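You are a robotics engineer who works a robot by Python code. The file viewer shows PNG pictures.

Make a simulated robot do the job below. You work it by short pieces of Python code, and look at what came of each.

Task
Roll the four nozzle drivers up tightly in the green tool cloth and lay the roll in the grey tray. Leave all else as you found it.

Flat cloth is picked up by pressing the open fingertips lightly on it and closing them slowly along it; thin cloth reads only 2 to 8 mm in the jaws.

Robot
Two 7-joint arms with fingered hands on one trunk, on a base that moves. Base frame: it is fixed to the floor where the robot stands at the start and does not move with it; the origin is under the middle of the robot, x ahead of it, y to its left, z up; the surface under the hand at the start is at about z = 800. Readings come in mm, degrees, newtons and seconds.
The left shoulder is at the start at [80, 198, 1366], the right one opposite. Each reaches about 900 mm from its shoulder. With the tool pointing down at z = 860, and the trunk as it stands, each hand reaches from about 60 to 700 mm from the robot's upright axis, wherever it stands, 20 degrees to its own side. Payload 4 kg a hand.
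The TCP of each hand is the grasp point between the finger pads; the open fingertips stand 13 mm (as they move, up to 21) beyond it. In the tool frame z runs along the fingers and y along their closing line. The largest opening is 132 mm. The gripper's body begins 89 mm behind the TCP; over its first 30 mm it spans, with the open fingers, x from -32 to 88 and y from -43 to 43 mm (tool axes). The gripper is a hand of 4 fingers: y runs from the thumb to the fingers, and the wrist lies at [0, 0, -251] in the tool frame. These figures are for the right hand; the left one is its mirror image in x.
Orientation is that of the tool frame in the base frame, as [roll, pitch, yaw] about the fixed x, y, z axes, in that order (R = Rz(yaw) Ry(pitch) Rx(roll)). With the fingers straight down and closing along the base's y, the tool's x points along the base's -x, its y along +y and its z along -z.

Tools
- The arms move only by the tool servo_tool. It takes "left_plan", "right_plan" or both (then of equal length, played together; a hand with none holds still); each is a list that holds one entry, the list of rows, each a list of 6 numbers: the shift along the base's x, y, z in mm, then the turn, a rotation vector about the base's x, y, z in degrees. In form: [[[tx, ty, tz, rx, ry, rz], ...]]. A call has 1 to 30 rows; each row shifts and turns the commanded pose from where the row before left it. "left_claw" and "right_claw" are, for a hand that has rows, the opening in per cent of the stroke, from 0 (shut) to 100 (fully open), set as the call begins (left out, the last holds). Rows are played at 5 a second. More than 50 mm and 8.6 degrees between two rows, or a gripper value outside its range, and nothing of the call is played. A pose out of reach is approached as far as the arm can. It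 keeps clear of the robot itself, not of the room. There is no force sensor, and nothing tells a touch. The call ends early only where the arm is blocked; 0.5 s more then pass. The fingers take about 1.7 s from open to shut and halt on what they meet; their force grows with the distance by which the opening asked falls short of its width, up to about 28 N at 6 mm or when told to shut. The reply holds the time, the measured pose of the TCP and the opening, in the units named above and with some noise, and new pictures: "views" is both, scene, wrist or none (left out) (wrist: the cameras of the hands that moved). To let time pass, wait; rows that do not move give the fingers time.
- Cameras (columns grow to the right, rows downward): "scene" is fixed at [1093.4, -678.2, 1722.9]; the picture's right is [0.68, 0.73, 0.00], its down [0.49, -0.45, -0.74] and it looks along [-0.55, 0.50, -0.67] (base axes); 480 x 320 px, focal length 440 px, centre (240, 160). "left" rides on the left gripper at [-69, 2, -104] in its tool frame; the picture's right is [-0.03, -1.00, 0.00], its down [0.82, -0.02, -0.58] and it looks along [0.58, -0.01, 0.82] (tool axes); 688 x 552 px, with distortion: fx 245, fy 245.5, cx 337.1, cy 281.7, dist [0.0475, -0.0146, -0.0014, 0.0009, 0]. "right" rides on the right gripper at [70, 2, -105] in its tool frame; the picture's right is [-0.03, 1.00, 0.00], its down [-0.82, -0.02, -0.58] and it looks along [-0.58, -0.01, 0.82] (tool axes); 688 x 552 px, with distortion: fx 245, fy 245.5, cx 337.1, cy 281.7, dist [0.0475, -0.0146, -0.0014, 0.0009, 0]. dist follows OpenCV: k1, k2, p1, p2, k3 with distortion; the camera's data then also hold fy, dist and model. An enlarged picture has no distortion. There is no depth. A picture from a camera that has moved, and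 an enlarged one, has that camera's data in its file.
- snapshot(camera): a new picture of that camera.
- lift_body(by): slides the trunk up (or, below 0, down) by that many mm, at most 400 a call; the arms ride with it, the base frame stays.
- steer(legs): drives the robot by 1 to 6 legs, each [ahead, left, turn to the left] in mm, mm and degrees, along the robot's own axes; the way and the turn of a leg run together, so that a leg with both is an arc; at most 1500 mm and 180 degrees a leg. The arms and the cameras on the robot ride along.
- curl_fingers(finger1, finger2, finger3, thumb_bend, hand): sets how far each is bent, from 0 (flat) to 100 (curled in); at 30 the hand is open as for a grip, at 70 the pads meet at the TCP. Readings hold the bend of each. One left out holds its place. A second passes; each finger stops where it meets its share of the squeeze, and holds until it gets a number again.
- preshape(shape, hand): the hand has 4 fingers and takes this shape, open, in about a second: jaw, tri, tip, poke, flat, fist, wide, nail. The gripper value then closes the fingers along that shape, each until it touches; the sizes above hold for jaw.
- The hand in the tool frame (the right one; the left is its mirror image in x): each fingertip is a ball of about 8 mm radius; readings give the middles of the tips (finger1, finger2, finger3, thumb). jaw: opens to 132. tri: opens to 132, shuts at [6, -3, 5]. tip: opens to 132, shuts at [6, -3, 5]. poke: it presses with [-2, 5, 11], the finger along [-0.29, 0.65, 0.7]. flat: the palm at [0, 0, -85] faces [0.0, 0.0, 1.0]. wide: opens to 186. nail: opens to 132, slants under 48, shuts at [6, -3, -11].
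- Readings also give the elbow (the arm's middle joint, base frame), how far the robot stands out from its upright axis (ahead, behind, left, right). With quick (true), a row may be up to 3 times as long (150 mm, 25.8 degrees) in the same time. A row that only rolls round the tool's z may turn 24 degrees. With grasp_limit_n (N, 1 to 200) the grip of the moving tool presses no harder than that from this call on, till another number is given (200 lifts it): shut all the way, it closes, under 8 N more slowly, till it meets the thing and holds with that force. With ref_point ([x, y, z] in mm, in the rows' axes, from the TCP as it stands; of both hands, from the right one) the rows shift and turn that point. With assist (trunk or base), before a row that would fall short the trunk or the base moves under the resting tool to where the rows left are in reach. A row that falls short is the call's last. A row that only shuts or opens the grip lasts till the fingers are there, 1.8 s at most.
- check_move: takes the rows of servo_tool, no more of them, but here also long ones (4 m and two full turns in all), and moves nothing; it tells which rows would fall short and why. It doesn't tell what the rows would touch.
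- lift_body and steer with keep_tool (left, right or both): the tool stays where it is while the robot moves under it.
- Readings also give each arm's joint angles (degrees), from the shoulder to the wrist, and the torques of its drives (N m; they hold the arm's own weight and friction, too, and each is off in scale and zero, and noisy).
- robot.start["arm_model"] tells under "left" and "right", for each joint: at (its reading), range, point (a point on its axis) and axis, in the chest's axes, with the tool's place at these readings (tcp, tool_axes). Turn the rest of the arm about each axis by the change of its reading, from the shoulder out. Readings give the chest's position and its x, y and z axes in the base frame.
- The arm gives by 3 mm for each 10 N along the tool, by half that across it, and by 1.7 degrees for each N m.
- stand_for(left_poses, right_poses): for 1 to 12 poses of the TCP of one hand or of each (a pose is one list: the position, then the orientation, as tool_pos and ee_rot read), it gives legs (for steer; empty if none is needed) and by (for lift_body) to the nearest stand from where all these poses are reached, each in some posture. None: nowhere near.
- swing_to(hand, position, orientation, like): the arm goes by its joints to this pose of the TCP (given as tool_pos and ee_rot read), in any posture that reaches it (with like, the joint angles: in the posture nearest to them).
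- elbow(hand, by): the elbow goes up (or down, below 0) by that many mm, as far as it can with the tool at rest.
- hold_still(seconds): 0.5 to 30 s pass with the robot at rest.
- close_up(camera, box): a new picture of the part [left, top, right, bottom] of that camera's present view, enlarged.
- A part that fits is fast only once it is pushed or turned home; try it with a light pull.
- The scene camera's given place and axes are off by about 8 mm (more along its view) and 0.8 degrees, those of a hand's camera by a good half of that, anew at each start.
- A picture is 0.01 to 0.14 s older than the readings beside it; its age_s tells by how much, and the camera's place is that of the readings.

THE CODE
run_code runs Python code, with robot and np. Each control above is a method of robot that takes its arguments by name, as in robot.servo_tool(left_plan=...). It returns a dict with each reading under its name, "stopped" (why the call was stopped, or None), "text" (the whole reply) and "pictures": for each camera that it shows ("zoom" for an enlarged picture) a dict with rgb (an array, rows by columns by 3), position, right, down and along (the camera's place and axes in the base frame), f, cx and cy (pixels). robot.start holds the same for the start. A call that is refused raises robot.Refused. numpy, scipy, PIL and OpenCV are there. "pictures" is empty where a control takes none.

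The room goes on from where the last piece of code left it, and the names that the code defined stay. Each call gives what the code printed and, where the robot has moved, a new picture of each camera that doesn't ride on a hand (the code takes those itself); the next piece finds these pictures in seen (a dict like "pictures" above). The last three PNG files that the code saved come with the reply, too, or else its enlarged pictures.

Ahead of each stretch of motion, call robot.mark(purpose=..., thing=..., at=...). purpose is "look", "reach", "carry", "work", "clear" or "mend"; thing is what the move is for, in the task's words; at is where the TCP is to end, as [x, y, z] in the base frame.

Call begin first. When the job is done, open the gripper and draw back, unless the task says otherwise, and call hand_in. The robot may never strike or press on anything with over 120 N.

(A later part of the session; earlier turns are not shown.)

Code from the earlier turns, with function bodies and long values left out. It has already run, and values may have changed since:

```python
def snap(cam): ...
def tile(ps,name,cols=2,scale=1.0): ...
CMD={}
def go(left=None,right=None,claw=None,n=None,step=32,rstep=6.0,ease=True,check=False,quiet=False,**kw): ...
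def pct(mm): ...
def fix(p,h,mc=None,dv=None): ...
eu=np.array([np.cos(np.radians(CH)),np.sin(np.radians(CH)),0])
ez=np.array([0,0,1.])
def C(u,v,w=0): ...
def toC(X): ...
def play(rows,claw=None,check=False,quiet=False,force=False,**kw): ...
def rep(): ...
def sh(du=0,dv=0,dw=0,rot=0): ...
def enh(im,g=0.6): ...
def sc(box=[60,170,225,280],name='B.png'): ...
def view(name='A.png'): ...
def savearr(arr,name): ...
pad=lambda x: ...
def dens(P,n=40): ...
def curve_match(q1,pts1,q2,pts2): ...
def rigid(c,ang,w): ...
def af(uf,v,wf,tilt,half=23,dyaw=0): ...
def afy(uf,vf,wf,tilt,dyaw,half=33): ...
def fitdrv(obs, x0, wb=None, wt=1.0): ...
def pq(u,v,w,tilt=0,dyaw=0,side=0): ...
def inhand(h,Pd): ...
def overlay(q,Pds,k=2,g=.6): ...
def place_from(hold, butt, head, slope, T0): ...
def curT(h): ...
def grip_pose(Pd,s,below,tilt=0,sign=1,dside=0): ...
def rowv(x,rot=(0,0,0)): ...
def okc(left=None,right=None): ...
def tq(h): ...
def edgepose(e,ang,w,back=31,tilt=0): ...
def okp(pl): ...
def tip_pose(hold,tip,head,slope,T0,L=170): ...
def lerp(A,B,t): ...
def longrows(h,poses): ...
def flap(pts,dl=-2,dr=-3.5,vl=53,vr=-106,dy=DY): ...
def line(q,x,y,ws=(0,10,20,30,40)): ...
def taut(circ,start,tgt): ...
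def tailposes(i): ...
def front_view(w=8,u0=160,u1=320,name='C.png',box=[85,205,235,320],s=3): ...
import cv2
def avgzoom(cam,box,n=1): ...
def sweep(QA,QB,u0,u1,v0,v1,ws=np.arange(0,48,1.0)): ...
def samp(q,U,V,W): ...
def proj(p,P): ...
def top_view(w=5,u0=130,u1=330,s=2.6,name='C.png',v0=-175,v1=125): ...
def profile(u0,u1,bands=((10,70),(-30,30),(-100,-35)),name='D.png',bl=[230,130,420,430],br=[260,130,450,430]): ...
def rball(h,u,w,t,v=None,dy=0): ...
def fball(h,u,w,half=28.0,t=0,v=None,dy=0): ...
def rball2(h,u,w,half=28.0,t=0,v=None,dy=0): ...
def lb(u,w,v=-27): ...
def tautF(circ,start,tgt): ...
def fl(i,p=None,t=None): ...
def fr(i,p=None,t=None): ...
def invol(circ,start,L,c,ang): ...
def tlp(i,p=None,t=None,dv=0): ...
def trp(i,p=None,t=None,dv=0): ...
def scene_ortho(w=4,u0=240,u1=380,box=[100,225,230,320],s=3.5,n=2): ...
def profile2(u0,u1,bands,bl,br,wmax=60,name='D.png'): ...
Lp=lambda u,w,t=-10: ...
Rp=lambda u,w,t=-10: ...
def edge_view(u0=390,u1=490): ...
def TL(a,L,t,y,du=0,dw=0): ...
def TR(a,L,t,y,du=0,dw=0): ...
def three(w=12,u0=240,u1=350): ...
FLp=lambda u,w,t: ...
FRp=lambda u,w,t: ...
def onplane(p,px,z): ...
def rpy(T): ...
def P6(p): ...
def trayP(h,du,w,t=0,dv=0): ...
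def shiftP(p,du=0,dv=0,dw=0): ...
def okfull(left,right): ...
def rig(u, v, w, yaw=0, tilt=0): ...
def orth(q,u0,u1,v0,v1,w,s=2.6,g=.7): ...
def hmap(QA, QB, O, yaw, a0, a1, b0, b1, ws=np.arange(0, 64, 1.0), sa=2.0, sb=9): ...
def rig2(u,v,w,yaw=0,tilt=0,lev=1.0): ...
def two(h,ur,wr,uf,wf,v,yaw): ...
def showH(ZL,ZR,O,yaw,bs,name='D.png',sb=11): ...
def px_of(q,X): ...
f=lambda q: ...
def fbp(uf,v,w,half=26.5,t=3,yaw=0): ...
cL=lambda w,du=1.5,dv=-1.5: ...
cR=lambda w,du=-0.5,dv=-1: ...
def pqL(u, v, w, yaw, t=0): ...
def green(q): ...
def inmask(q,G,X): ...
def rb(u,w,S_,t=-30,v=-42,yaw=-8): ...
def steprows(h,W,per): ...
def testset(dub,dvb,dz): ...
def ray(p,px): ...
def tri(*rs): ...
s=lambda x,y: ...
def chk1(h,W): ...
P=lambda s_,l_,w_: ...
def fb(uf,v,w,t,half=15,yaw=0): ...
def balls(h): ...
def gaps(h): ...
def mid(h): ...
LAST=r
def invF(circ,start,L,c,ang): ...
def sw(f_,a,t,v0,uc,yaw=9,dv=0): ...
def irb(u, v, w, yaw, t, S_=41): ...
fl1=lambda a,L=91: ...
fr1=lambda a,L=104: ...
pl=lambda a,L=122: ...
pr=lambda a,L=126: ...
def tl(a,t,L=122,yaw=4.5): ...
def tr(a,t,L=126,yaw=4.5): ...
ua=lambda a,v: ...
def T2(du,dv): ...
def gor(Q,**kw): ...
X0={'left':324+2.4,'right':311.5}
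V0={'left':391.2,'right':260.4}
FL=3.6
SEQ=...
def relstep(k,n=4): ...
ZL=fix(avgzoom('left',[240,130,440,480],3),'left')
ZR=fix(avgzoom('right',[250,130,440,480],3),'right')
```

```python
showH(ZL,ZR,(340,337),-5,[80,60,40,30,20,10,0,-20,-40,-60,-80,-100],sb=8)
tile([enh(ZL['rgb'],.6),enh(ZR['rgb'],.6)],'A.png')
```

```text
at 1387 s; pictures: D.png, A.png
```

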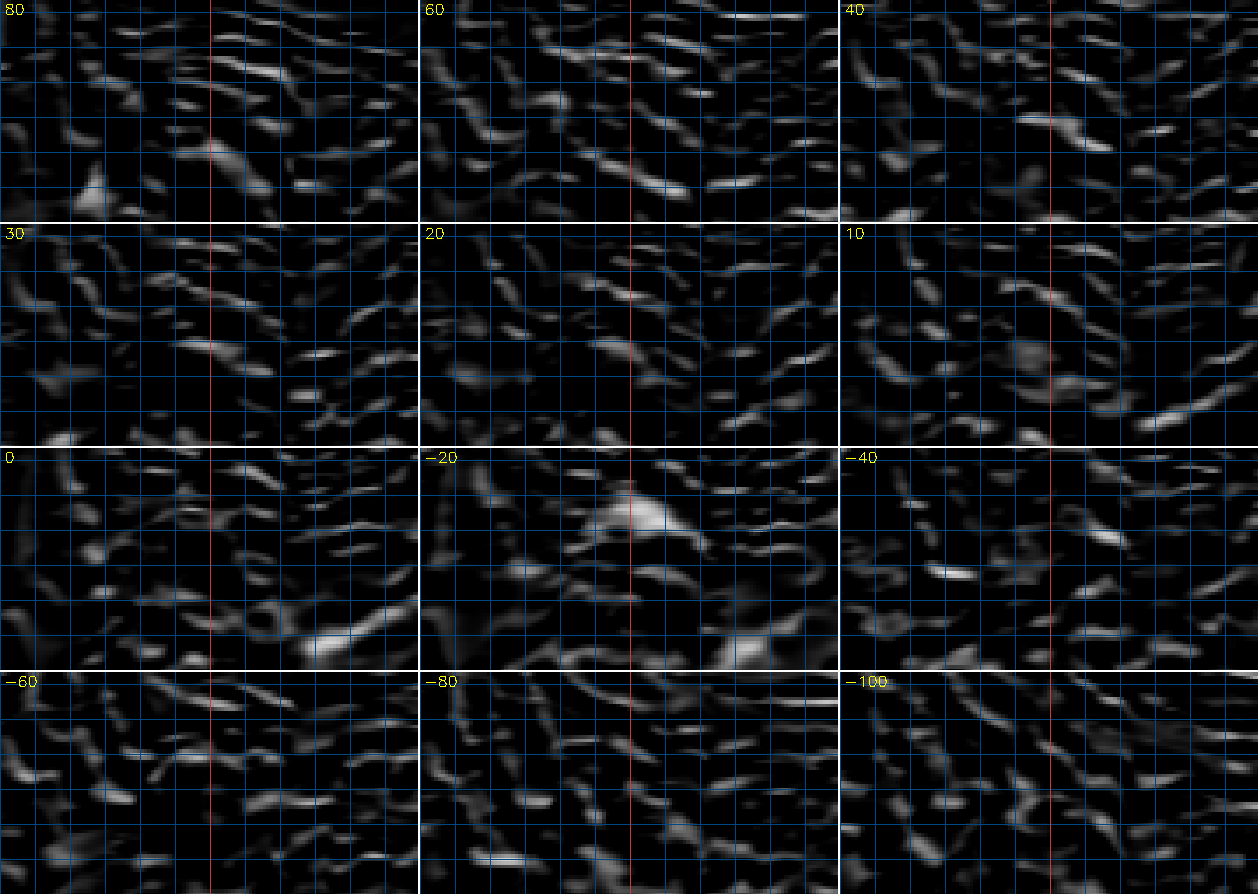

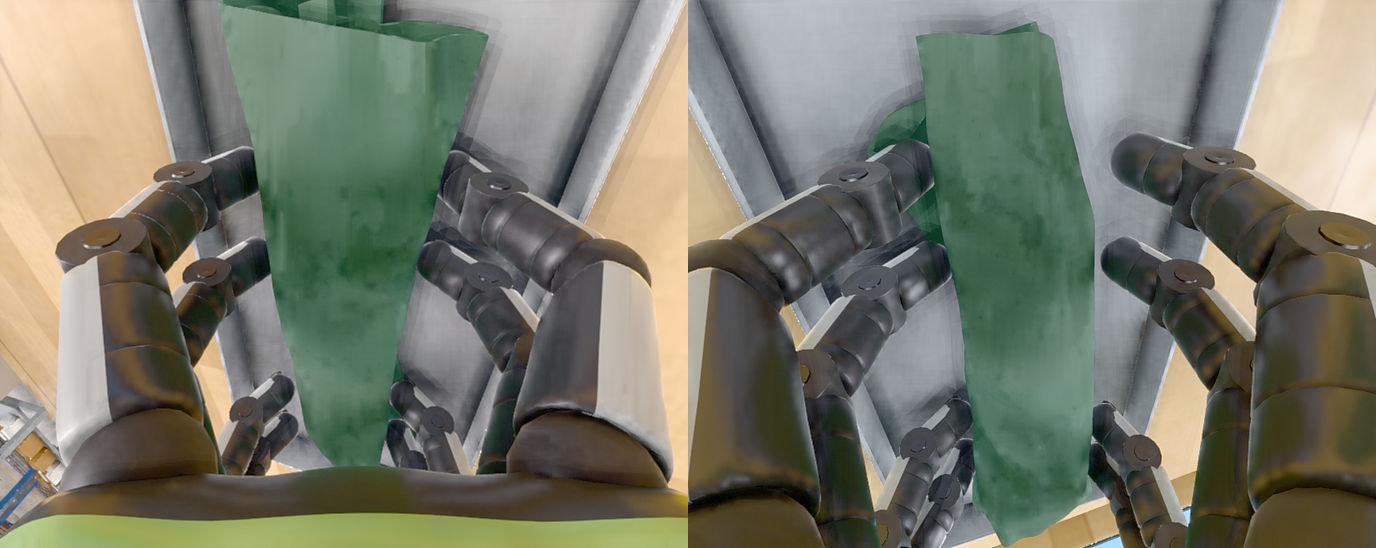

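```python
SEQ['left'][5]=(-6,32.5,54,10.3);SEQ['right'][5]=(-7,28,53,10.5)
relstep(5,6)
z=sc([215,165,375,285]);view()
ZL=fix(avgzoom('left',[240,130,440,480],3),'left');ZR=fix(avgzoom('right',[250,130,440,480],3),'right')
savearr(np.vstack([orth(ZL,270,400,200,480,30,3.2),orth(ZR,270,400,200,480,30,3.2)]),'C.png')
for h in ('left','right'): print(h,np.round(toC((ZL if h=='left' else ZR)['position']),0))
showH(ZL,ZR,(340,337),-5,[60,40,30,20,10,0,-20,-40,-60],sb=8)
```

```text
5 {'left': np.float64(47.0), 'right': np.float64(45.5)} [29.9, 29.5] [26.2, 26.8] [[329.0, 34.0], [326.0, 34.0], [369.0, 18.0], [371.0, 18.0]] [[314.0, 31.0], [316.0, 31.0], [357.0, 20.0], [354.0, 19.0]]
left [393. 463. 137.]
right [359. 192. 124.]
at 1389 s; pictures: scene, A.png, C.png, D.png
```

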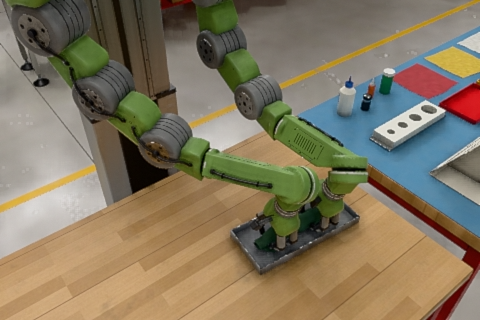

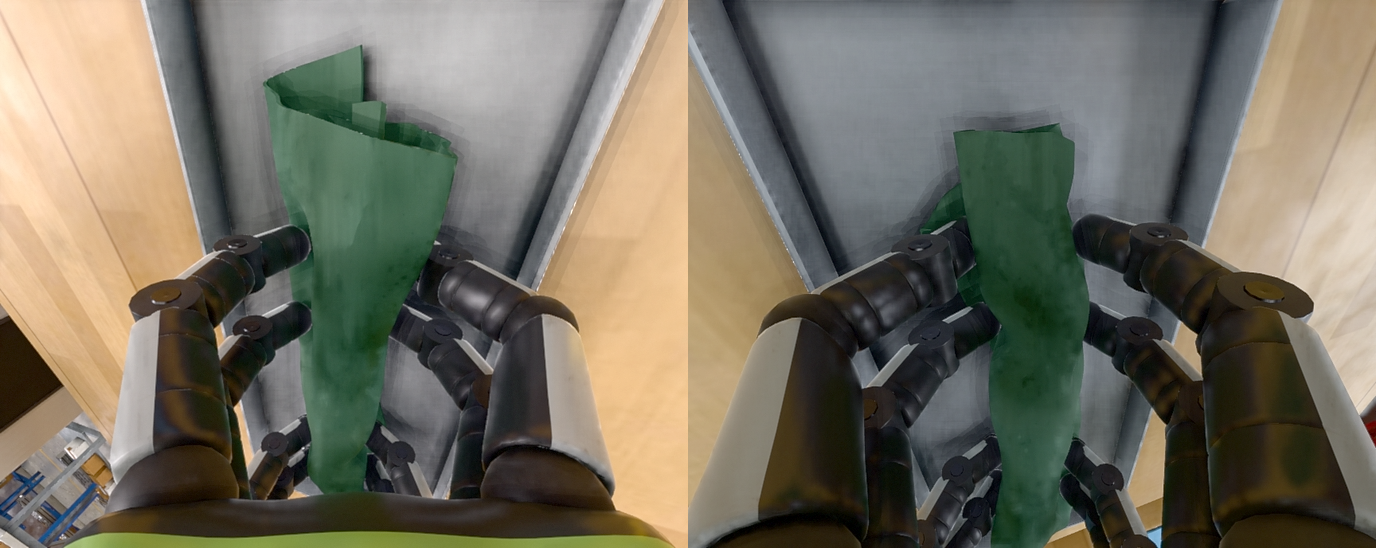

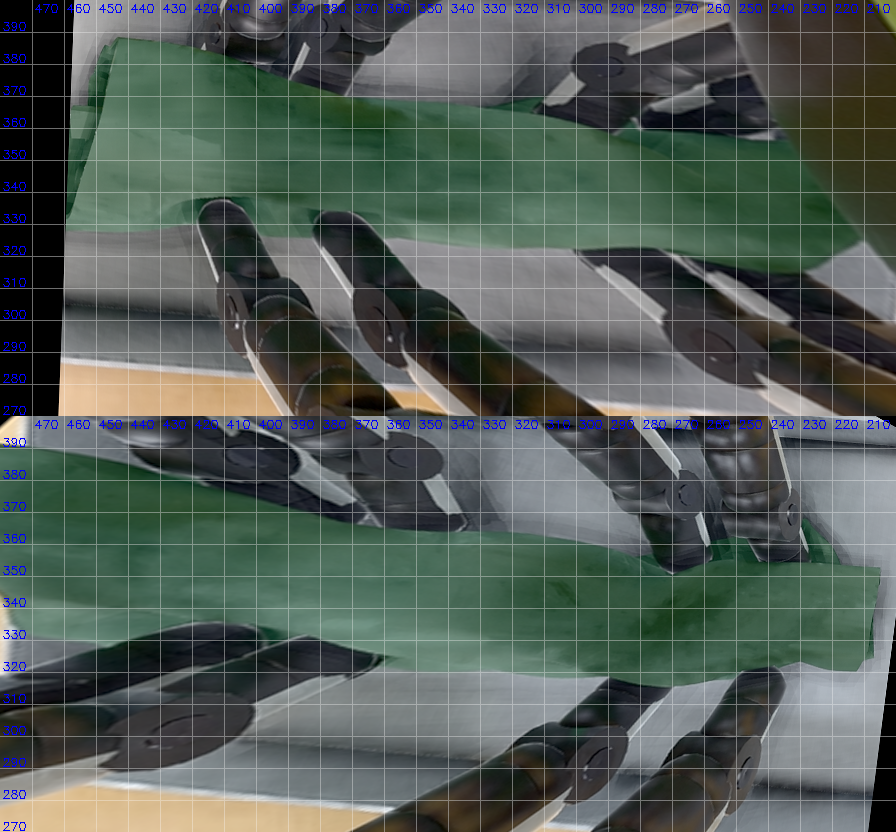

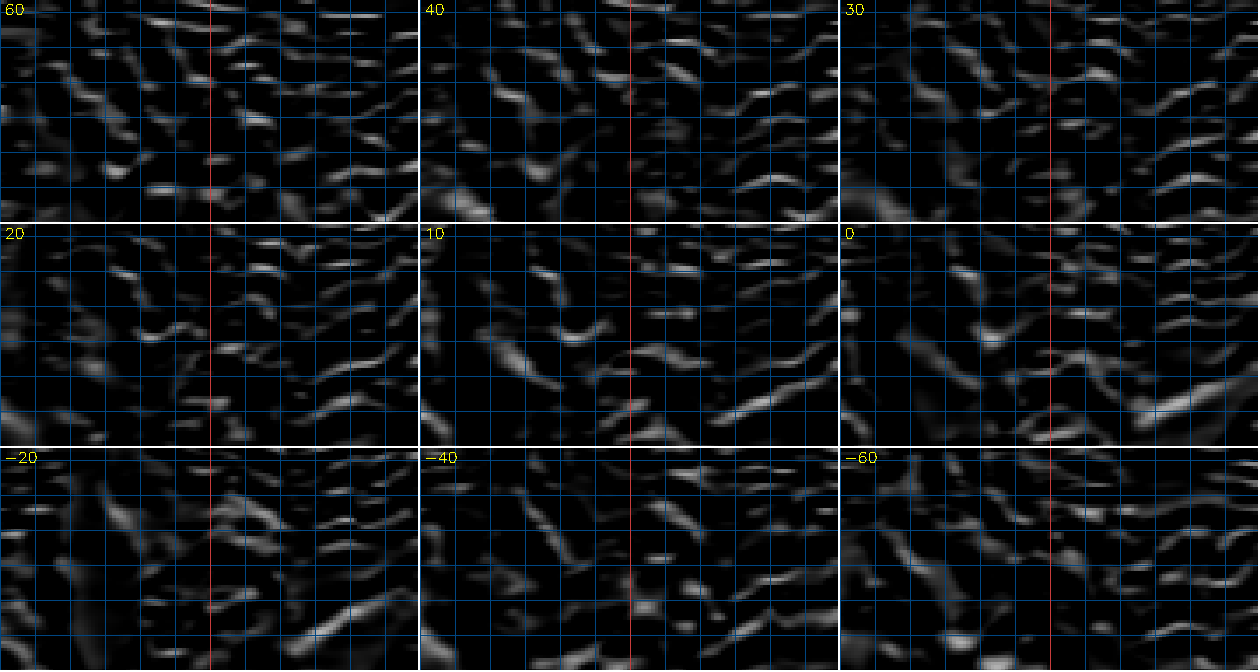

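```python
print(LAST['text'][:1500])
tile([enh(ZL['rgb'],.55),enh(ZR['rgb'],.55)],'A.png');z=sc([240,200,340,270])
```

```text
t: 1388.8
left_tool_pos: [641.5, 6.7, 830.8]
left_ee_rot: [159.7, 0.3, -100.9]
left_opening: 32.7
left_shape: jaw
left_bend: [61.0, 61.0, 61.0, 60.0]
left_fingertips: [[-17.9, 23.0, 5.1], [18.8, 22.8, 5.1], [17.9, -23.1, 4.5], [-17.8, -22.5, 5.0]]
left_joint angles: [2.7, 7.1, 40.2, 42.3, 121.7, 141.3, -64.1]
left_joint torques: [-0.79, 12.14, 11.8, 5.29, -0.04, -0.04, 0.0]
left_elbow: [420.4, -2.7, 1104.9]
right_tool_pos: [613.5, -122.9, 830.2]
right_ee_rot: [163.7, 0.2, -100.8]
right_opening: 28.8
right_shape: jaw
right_bend: [63.0, 62.0, 62.0, 61.0]
right_fingertips: [[18.7, 20.8, 4.6], [-17.7, 21.2, 4.8], [-18.0, -21.6, 4.6], [18.1, -21.4, 4.9]]
right_joint angles: [-33.4, 30.9, 9.4, 49.0, 145.4, 127.0, -5.1]
right_joint torques: [0.02, 16.22, 11.82, 5.3, 0.11, 0.27, 0.19]
right_elbow: [409.6, -281.6, 1112.2]
left joints allow a turn about the tool's z of: [120.0, -250.0]
right joints allow a turn about the tool's z of: [170.0, -170.0]
trunk travel left (down, up): [-772.0, 68.0]
robot x, y, heading: [154.9, -182.8, -5.0]
stands out: [619.0, 275.0, 321.0, 291.0]
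chest position: [157.8, -180.5, 1358.5]
chest axes: [[0.9961, -0.088, -0.0024], [0.088, 0.9961, -0.0008], [0.0024, 0.0006, 1.0]]
at 1389 s; pictures: A.png, B.png
```

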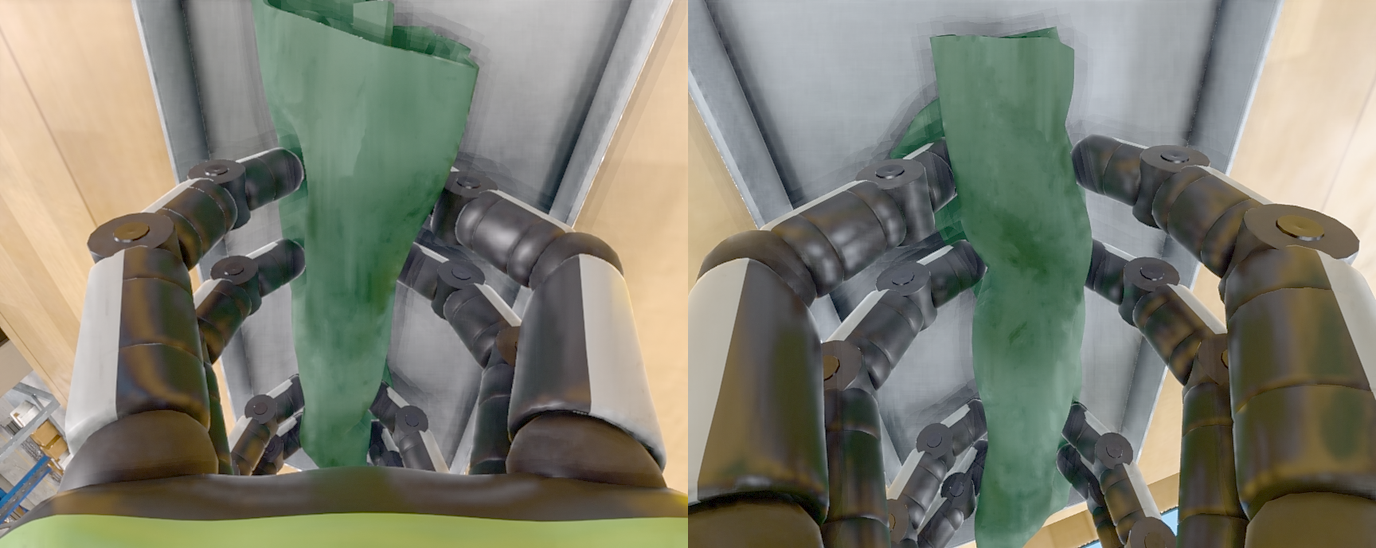

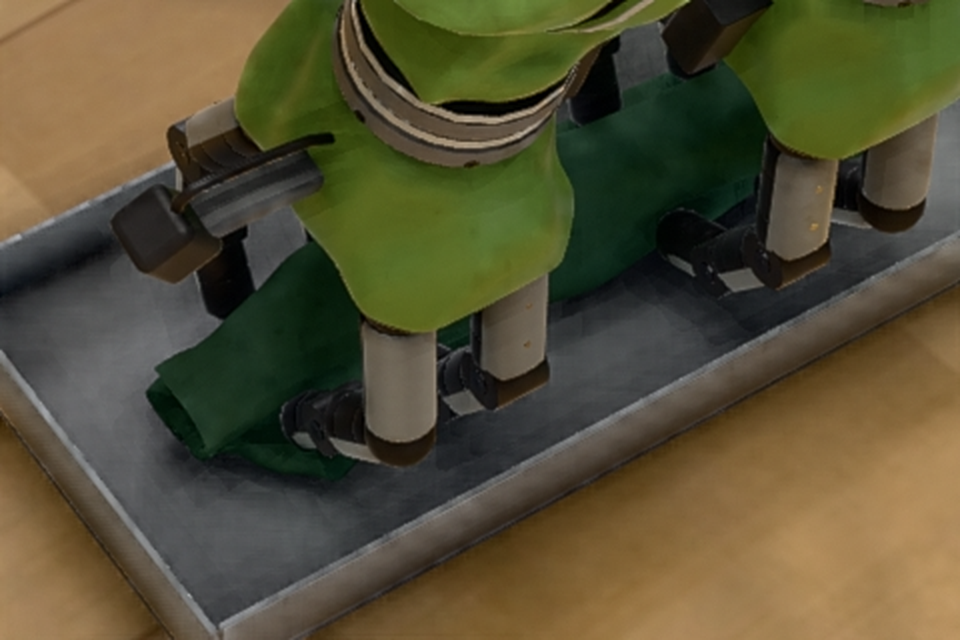

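```python
robot.mark(purpose='clear',thing='the roll',at=[float(x) for x in C(350,391,90)])
for ol,orr in ((38,35),(46,44)):
    r=play({'left':[sh()]*4,'right':[sh()]*4},claw={'left':pct(ol),'right':pct(orr)},quiet=True)
    print(gaps('left'),gaps('right'),balls('left')[:,[0,2]].round(0).tolist(),balls('right')[:,[0,2]].round(0).tolist())
z=sc([240,200,340,270]);view()
ZL=fix(avgzoom('left',[240,130,440,480],3),'left');ZR=fix(avgzoom('right',[250,130,440,480],3),'right')
savearr(np.vstack([orth(ZL,270,400,200,480,30,3.2),orth(ZR,270,400,200,480,30,3.2)]),'C.png')
```

```text
[38.6, 36.9] [35.2, 33.4] [[326.0, 34.0], [322.0, 35.0], [373.0, 16.0], [376.0, 15.0]] [[310.0, 31.0], [313.0, 32.0], [360.0, 18.0], [359.0, 18.0]]
[46.2, 46.2] [44.1, 44.6] [[322.0, 37.0], [318.0, 37.0], [376.0, 15.0], [379.0, 14.0]] [[305.0, 33.0], [308.0, 33.0], [366.0, 17.0], [362.0, 17.0]]
at 1392 s; pictures: scene, B.png, A.png, C.png
```

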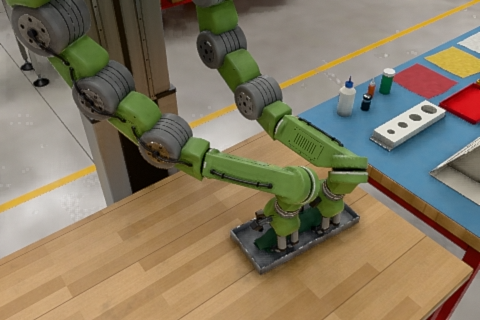

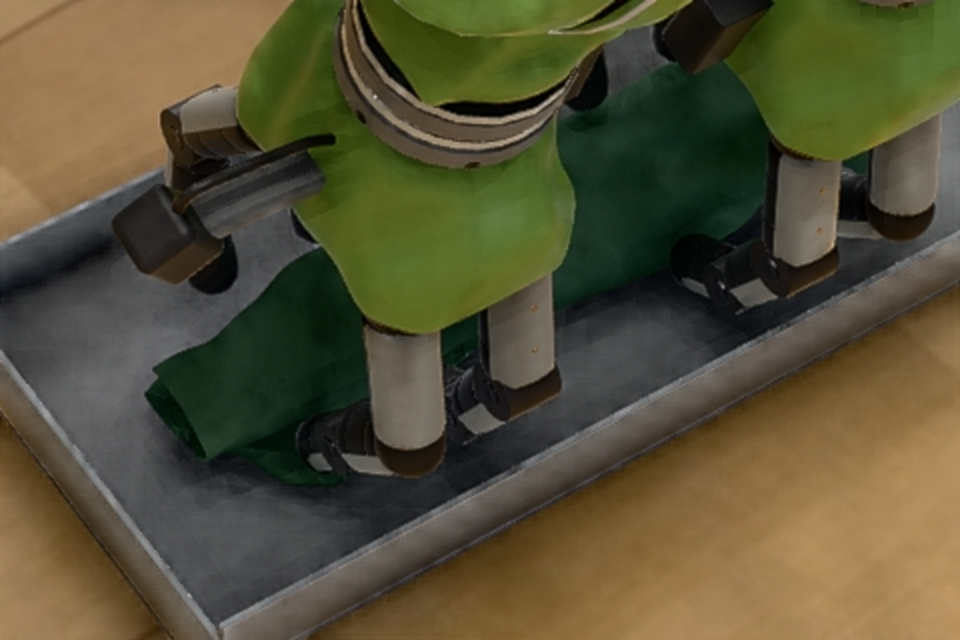

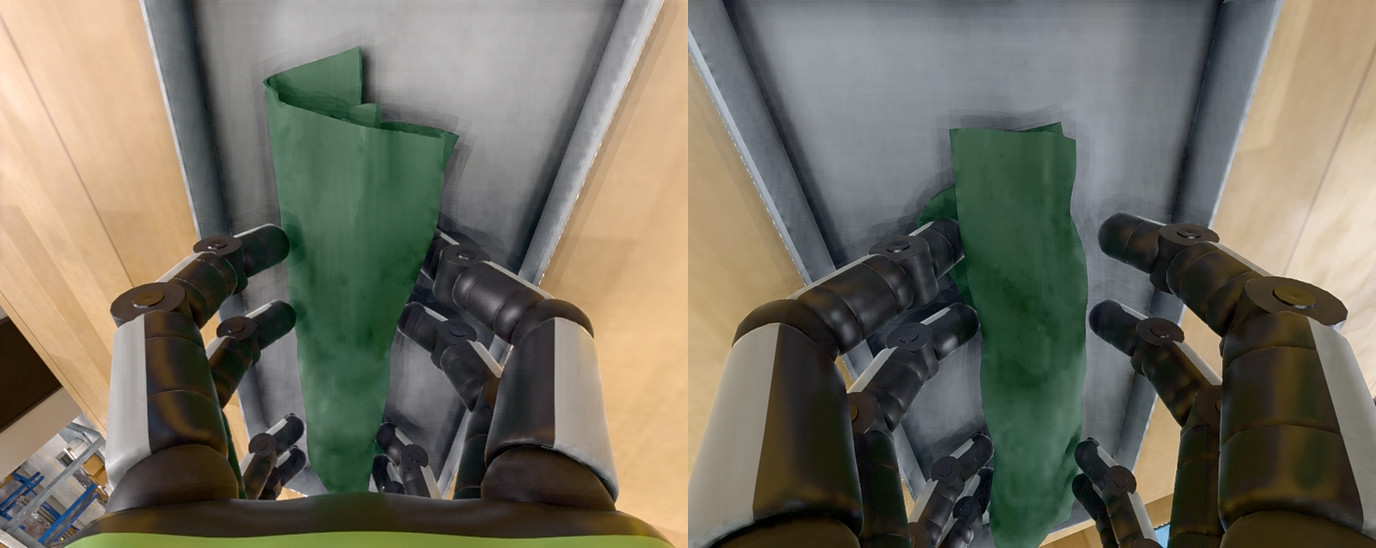

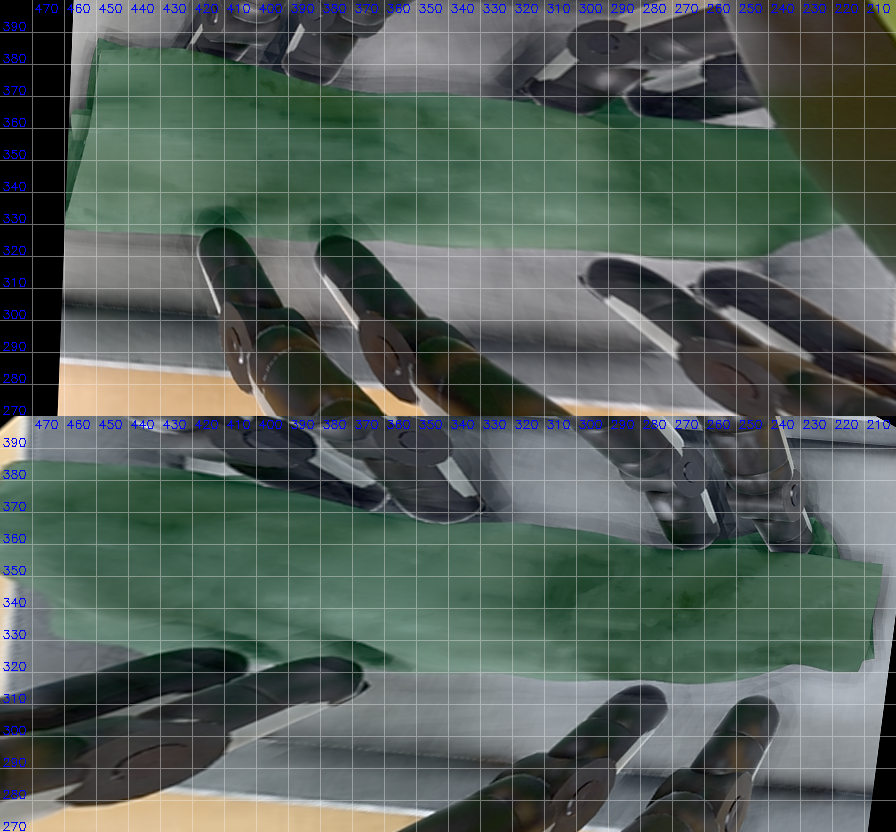

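```python
r=play({'left':[sh(1,0,0.3),sh(1,0,0.3),sh(),sh()],'right':[sh(1),sh(1),sh(),sh()]},claw={'left':pct(54),'right':pct(54)},quiet=True)
print(gaps('left'),gaps('right'),balls('left')[:,[0,2]].round(0).tolist(),balls('right')[:,[0,2]].round(0).tolist())
r=play({'left':[sh(1,0,1.5),sh(1,0,1),sh(),sh(),sh()],'right':[sh(0,0,1),sh(0,0,1),sh(),sh(),sh()]},claw={'left':pct(63),'right':pct(63)},quiet=True)
print(gaps('left'),gaps('right'),balls('left')[:,[0,2]].round(0).tolist(),balls('right')[:,[0,2]].round(0).tolist())
z=sc([240,200,340,270]);view()
ZL=fix(avgzoom('left',[240,130,440,480],3),'left');ZR=fix(avgzoom('right',[250,130,440,480],3),'right')
savearr(np.vstack([orth(ZL,270,410,200,480,25,3.2),orth(ZR,270,410,200,480,25,3.2)]),'C.png')
```

```text
[51.9, 53.6] [54.5, 53.8] [[320.0, 37.0], [318.0, 38.0], [381.0, 13.0], [385.0, 12.0]] [[301.0, 33.0], [305.0, 34.0], [372.0, 14.0], [369.0, 13.0]]
[62.7, 62.9] [63.3, 61.7] [[317.0, 41.0], [315.0, 42.0], [388.0, 15.0], [391.0, 13.0]] [[299.0, 37.0], [302.0, 37.0], [377.0, 15.0], [375.0, 14.0]]
at 1394 s; pictures: scene, B.png, A.png, C.png
```

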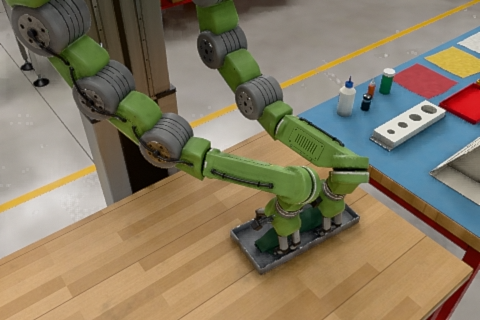

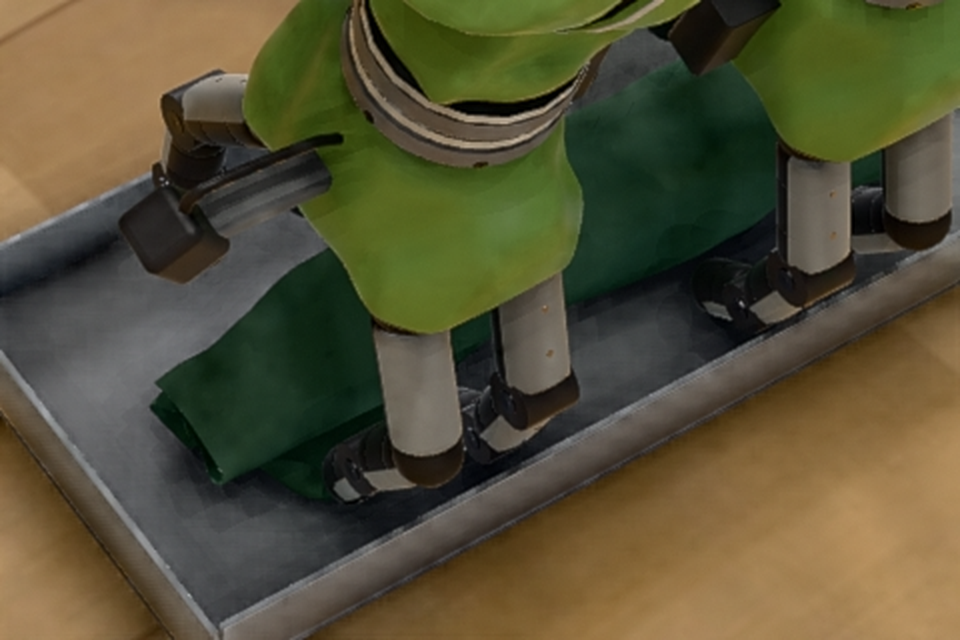

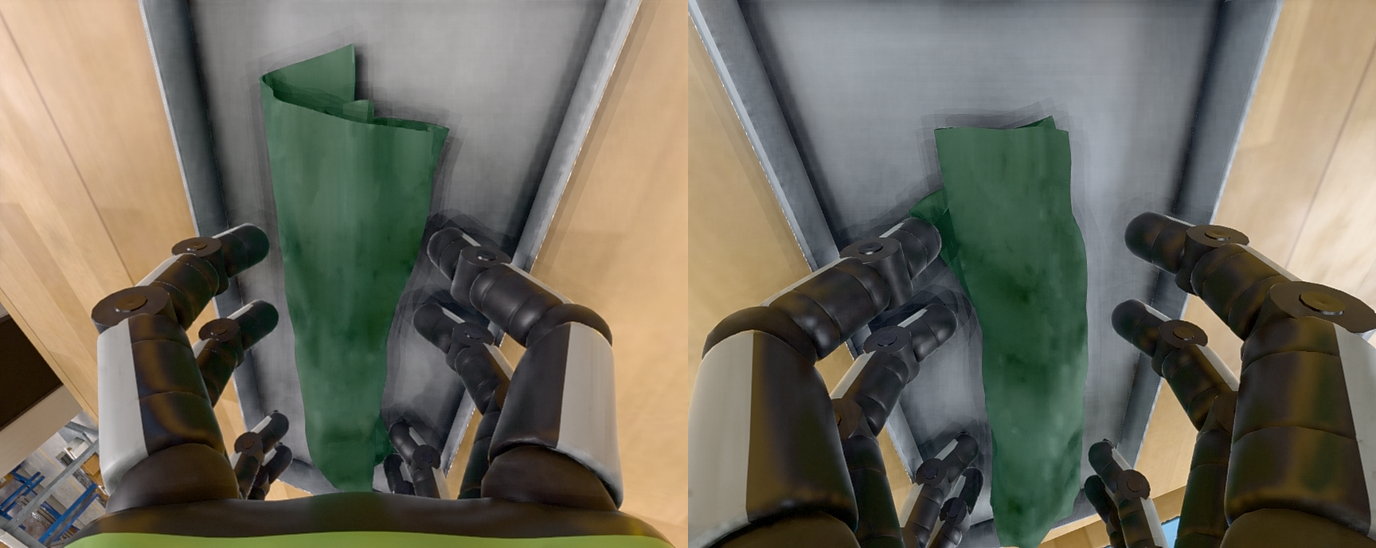

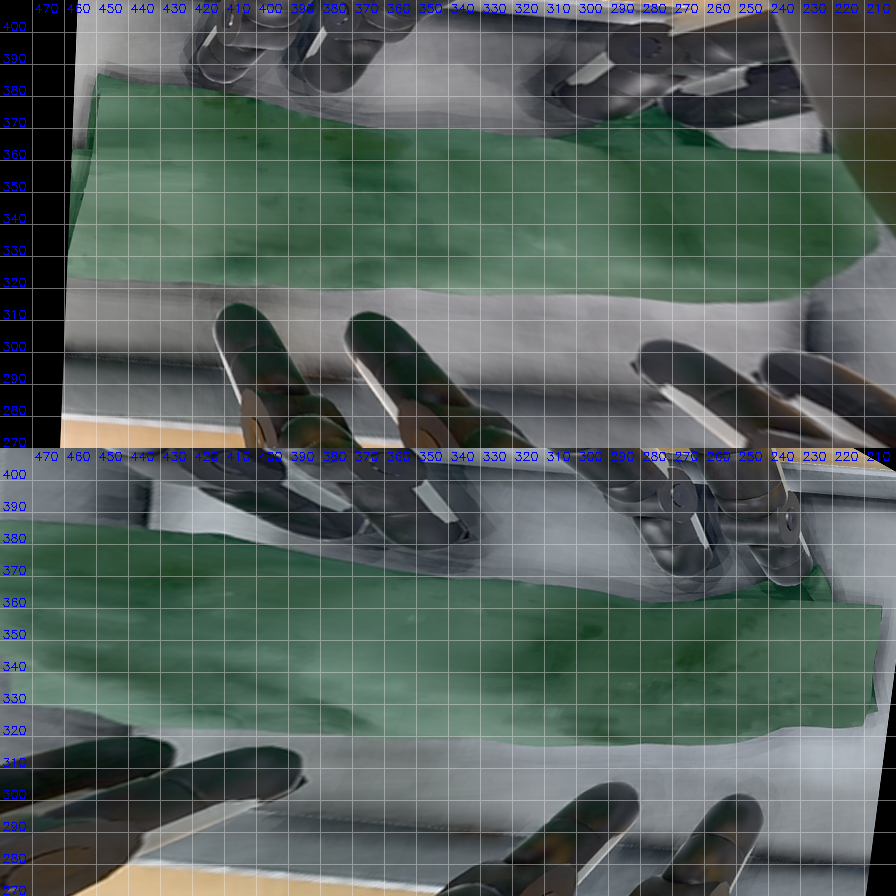

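```python
cl=toC(CMD['left'][0]);cr=toC(CMD['right'][0]);print(cl,cr)
robot.mark(purpose='clear',thing='the roll',at=[float(x) for x in C(345,480,125)])
def up_(h,du,dw): return (CMD[h][0]+du*eu+dw*ez,CMD[h][1])
WL=[up_('left',2.5,10),up_('left',4,32),pq(355,420,95,8,-5),pq(352,480,120,0,-5)]
WR=[up_('right',2,10),up_('right',3,32),pq(338,245,95,6,-5),pq(328,195,120,0,-5)]
r=go(left=WL,right=WR,quiet=True,step=20)
rep();view();z=sc([215,165,375,285])
ZL=fix(avgzoom('left',[260,220,430,440],4),'left');ZR=fix(avgzoom('right',[260,220,430,440],4),'right')
tile([enh(ZL['rgb'],.6),enh(ZR['rgb'],.6)],'C.png')
```

```text
[356.19757972 388.95473215  32.97688158] [337.95045948 258.27210124  29.842     ]
left tcp [350.2 482.  124.6] cmd [352.  480.  125.2] open 62.4 tips [[309.0, 467.0, 120.0], [312.0, 503.0, 119.0], [388.0, 461.0, 120.0], [391.0, 496.0, 118.0]] tq [10.24, 12.28, 5.45]
right tcp [328.6 196.9 125.6] cmd [328.  195.  125.2] open 62.9 tips [[288.0, 183.0, 121.0], [292.0, 218.0, 121.0], [367.0, 175.0, 121.0], [370.0, 211.0, 120.0]] tq [12.11, 12.12, 5.22]
at 1397 s; pictures: scene, A.png, B.png, C.png
```

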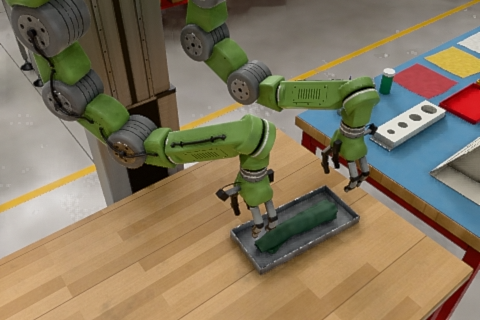

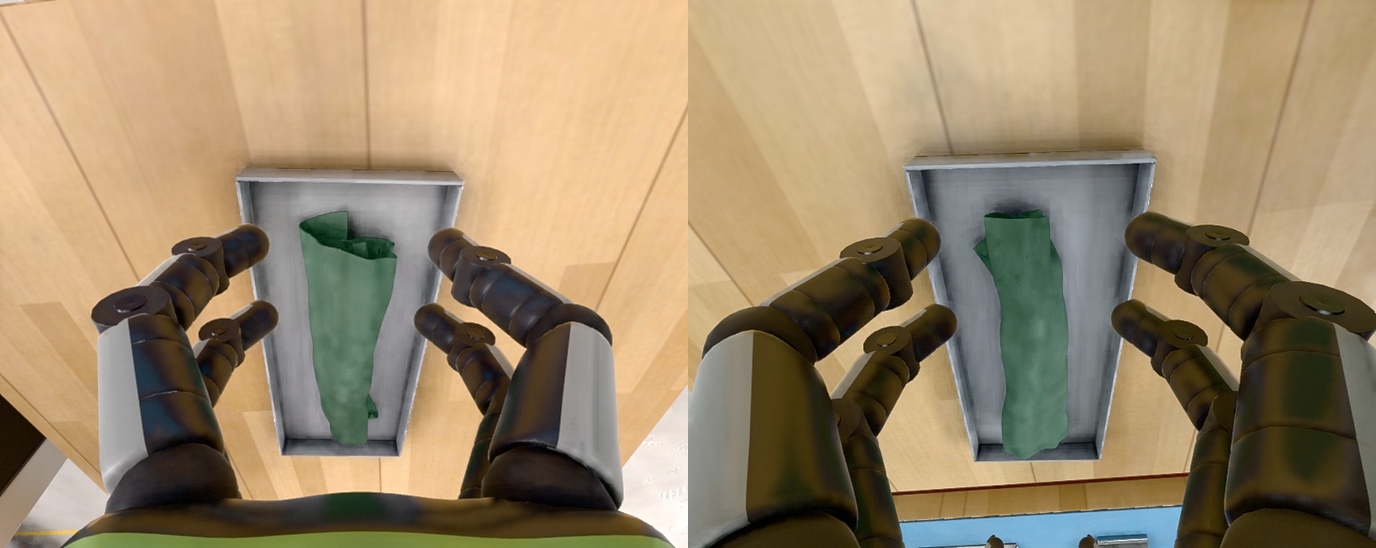

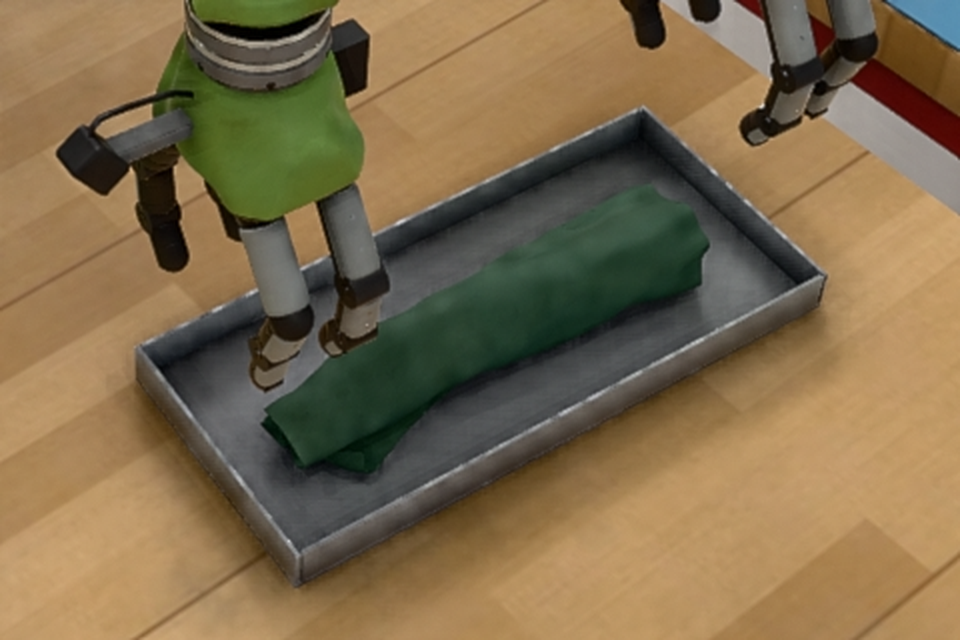

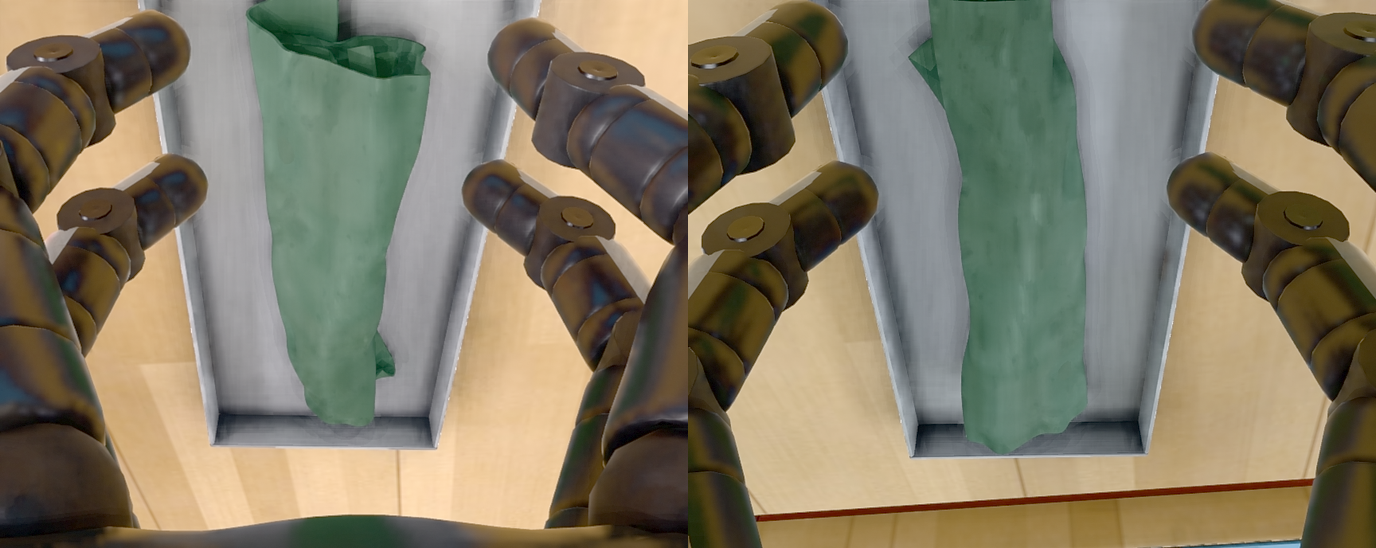

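```python
z0=avgzoom('scene',[240,185,350,270],3)
r=robot.hold_still(seconds=6);LAST=r
z1=avgzoom('scene',[240,185,350,270],3)
print('change',np.abs(z1['rgb']-z0['rgb']).mean(),np.percentile(np.abs(z1['rgb']-z0['rgb']).max(2),99.9))
savearr(cv2.resize(enh(z1['rgb'],.55),None,fx=2.2,fy=2.2,interpolation=cv2.INTER_CUBIC),'B.png')
ZL=fix(avgzoom('left',[270,190,420,420],4),'left');ZR=fix(avgzoom('right',[260,190,410,420],4),'right')
showH(ZL,ZR,(345,337),-5,[110,90,70,50,30,10,-10,-30,-50,-70,-90,-110],sb=8)
savearr(np.vstack([orth(ZL,255,435,165,510,20,2.8),orth(ZR,255,435,165,510,20,2.8)]),'C.png')
```

```text
change 1.5547902199074073 49.666666666666664
at 1403 s; pictures: scene, B.png, D.png, C.png
```

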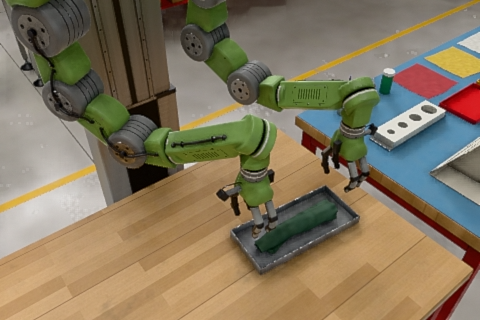

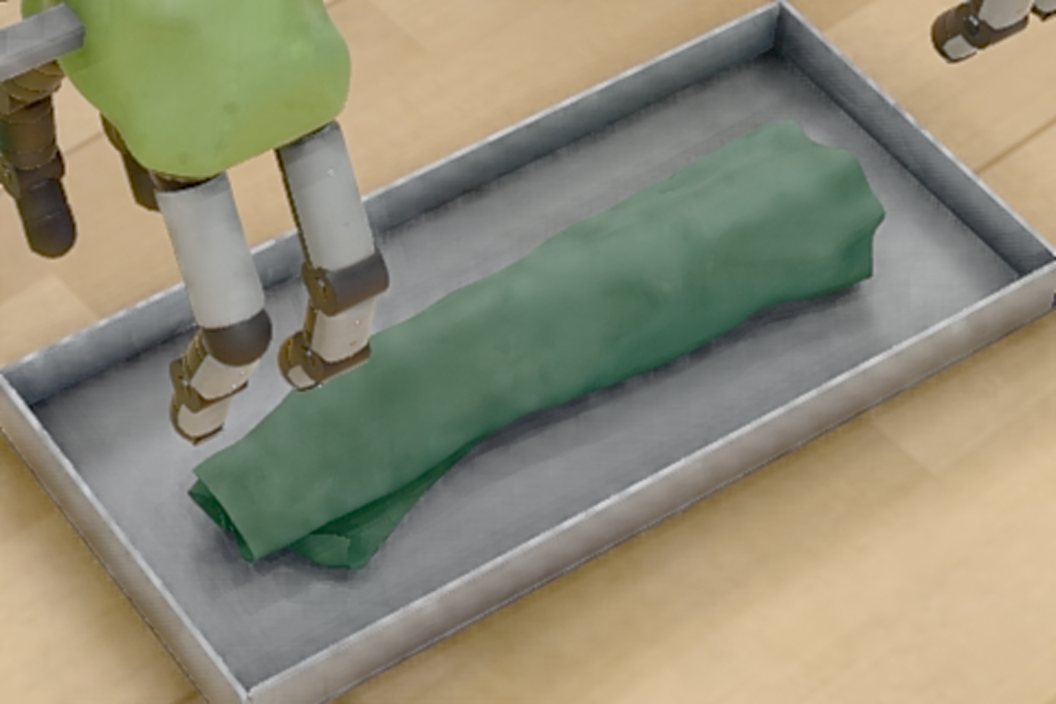

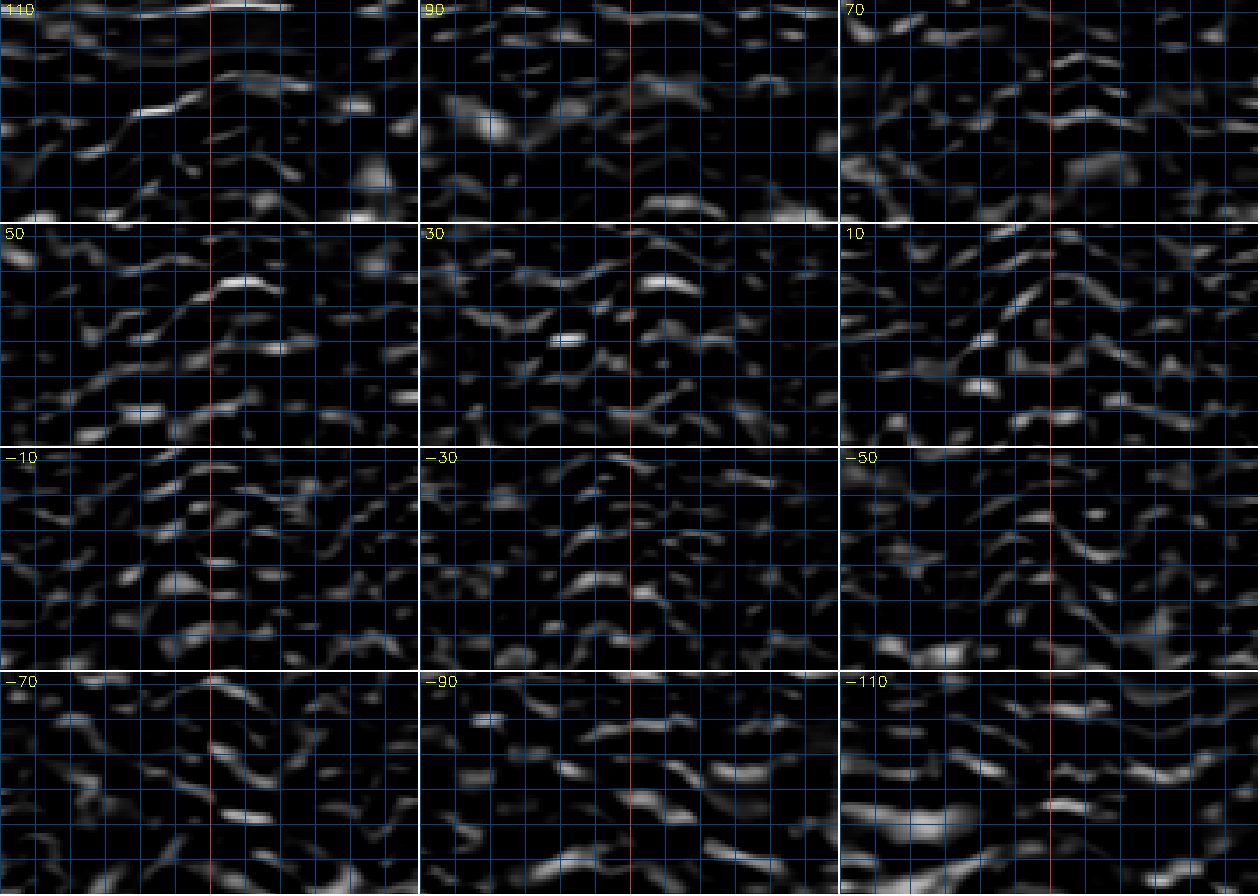

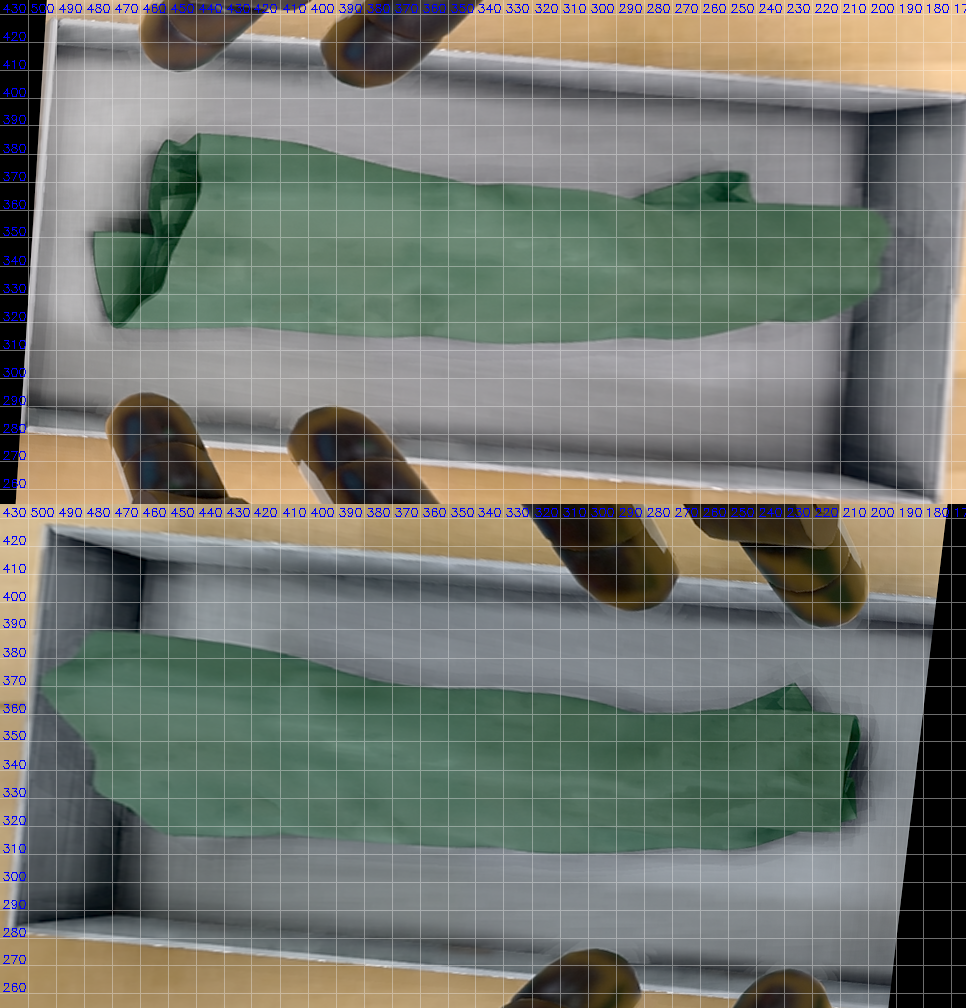

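```python
robot.mark(purpose='clear',thing='the roll',at=[float(x) for x in C(315,485,170)])
WL=[pq(315,485,165,-4,-5)];WR=[pq(290,165,165,-4,-5)]
print(okc(WL,WR))
r=go(left=WL,right=WR,claw={'left':100,'right':100},quiet=True,step=16,grasp_limit_n=200)
rep()
s0=robot.start['pictures']['scene']['rgb'];s1=snap('scene')['rgb']
savearr(cv2.resize(np.hstack([s0,s1]),None,fx=1.6,fy=1.6,interpolation=cv2.INTER_CUBIC),'A.png')
z=avgzoom('scene',[222,172,372,282],3);savearr(cv2.resize(enh(z['rgb'],.65),None,fx=2.2,fy=2.2,interpolation=cv2.INTER_CUBIC),'B.png')
a=avgzoom('left',[300,200,460,420],3);b=avgzoom('right',[220,200,380,420],3);tile([enh(a['rgb'],.6),enh(b['rgb'],.6)],'C.png')
```

```text
ok
left tcp [312.8 485.3 170.8] cmd [314.6 485.  170.2] open 129.9 tips [[238.0, 473.0, 160.0], [241.0, 510.0, 161.0], [386.0, 460.0, 170.0], [389.0, 498.0, 171.0]] tq [7.84, 12.25, 5.24]
right tcp [291.4 167.  170.5] cmd [289.6 165.  170.2] open 131.8 tips [[216.0, 155.0, 160.0], [220.0, 191.0, 159.0], [365.0, 142.0, 171.0], [368.0, 177.0, 170.0]] tq [8.93, 11.96, 4.83]
at 1404 s; pictures: scene, A.png, B.png, C.png
```

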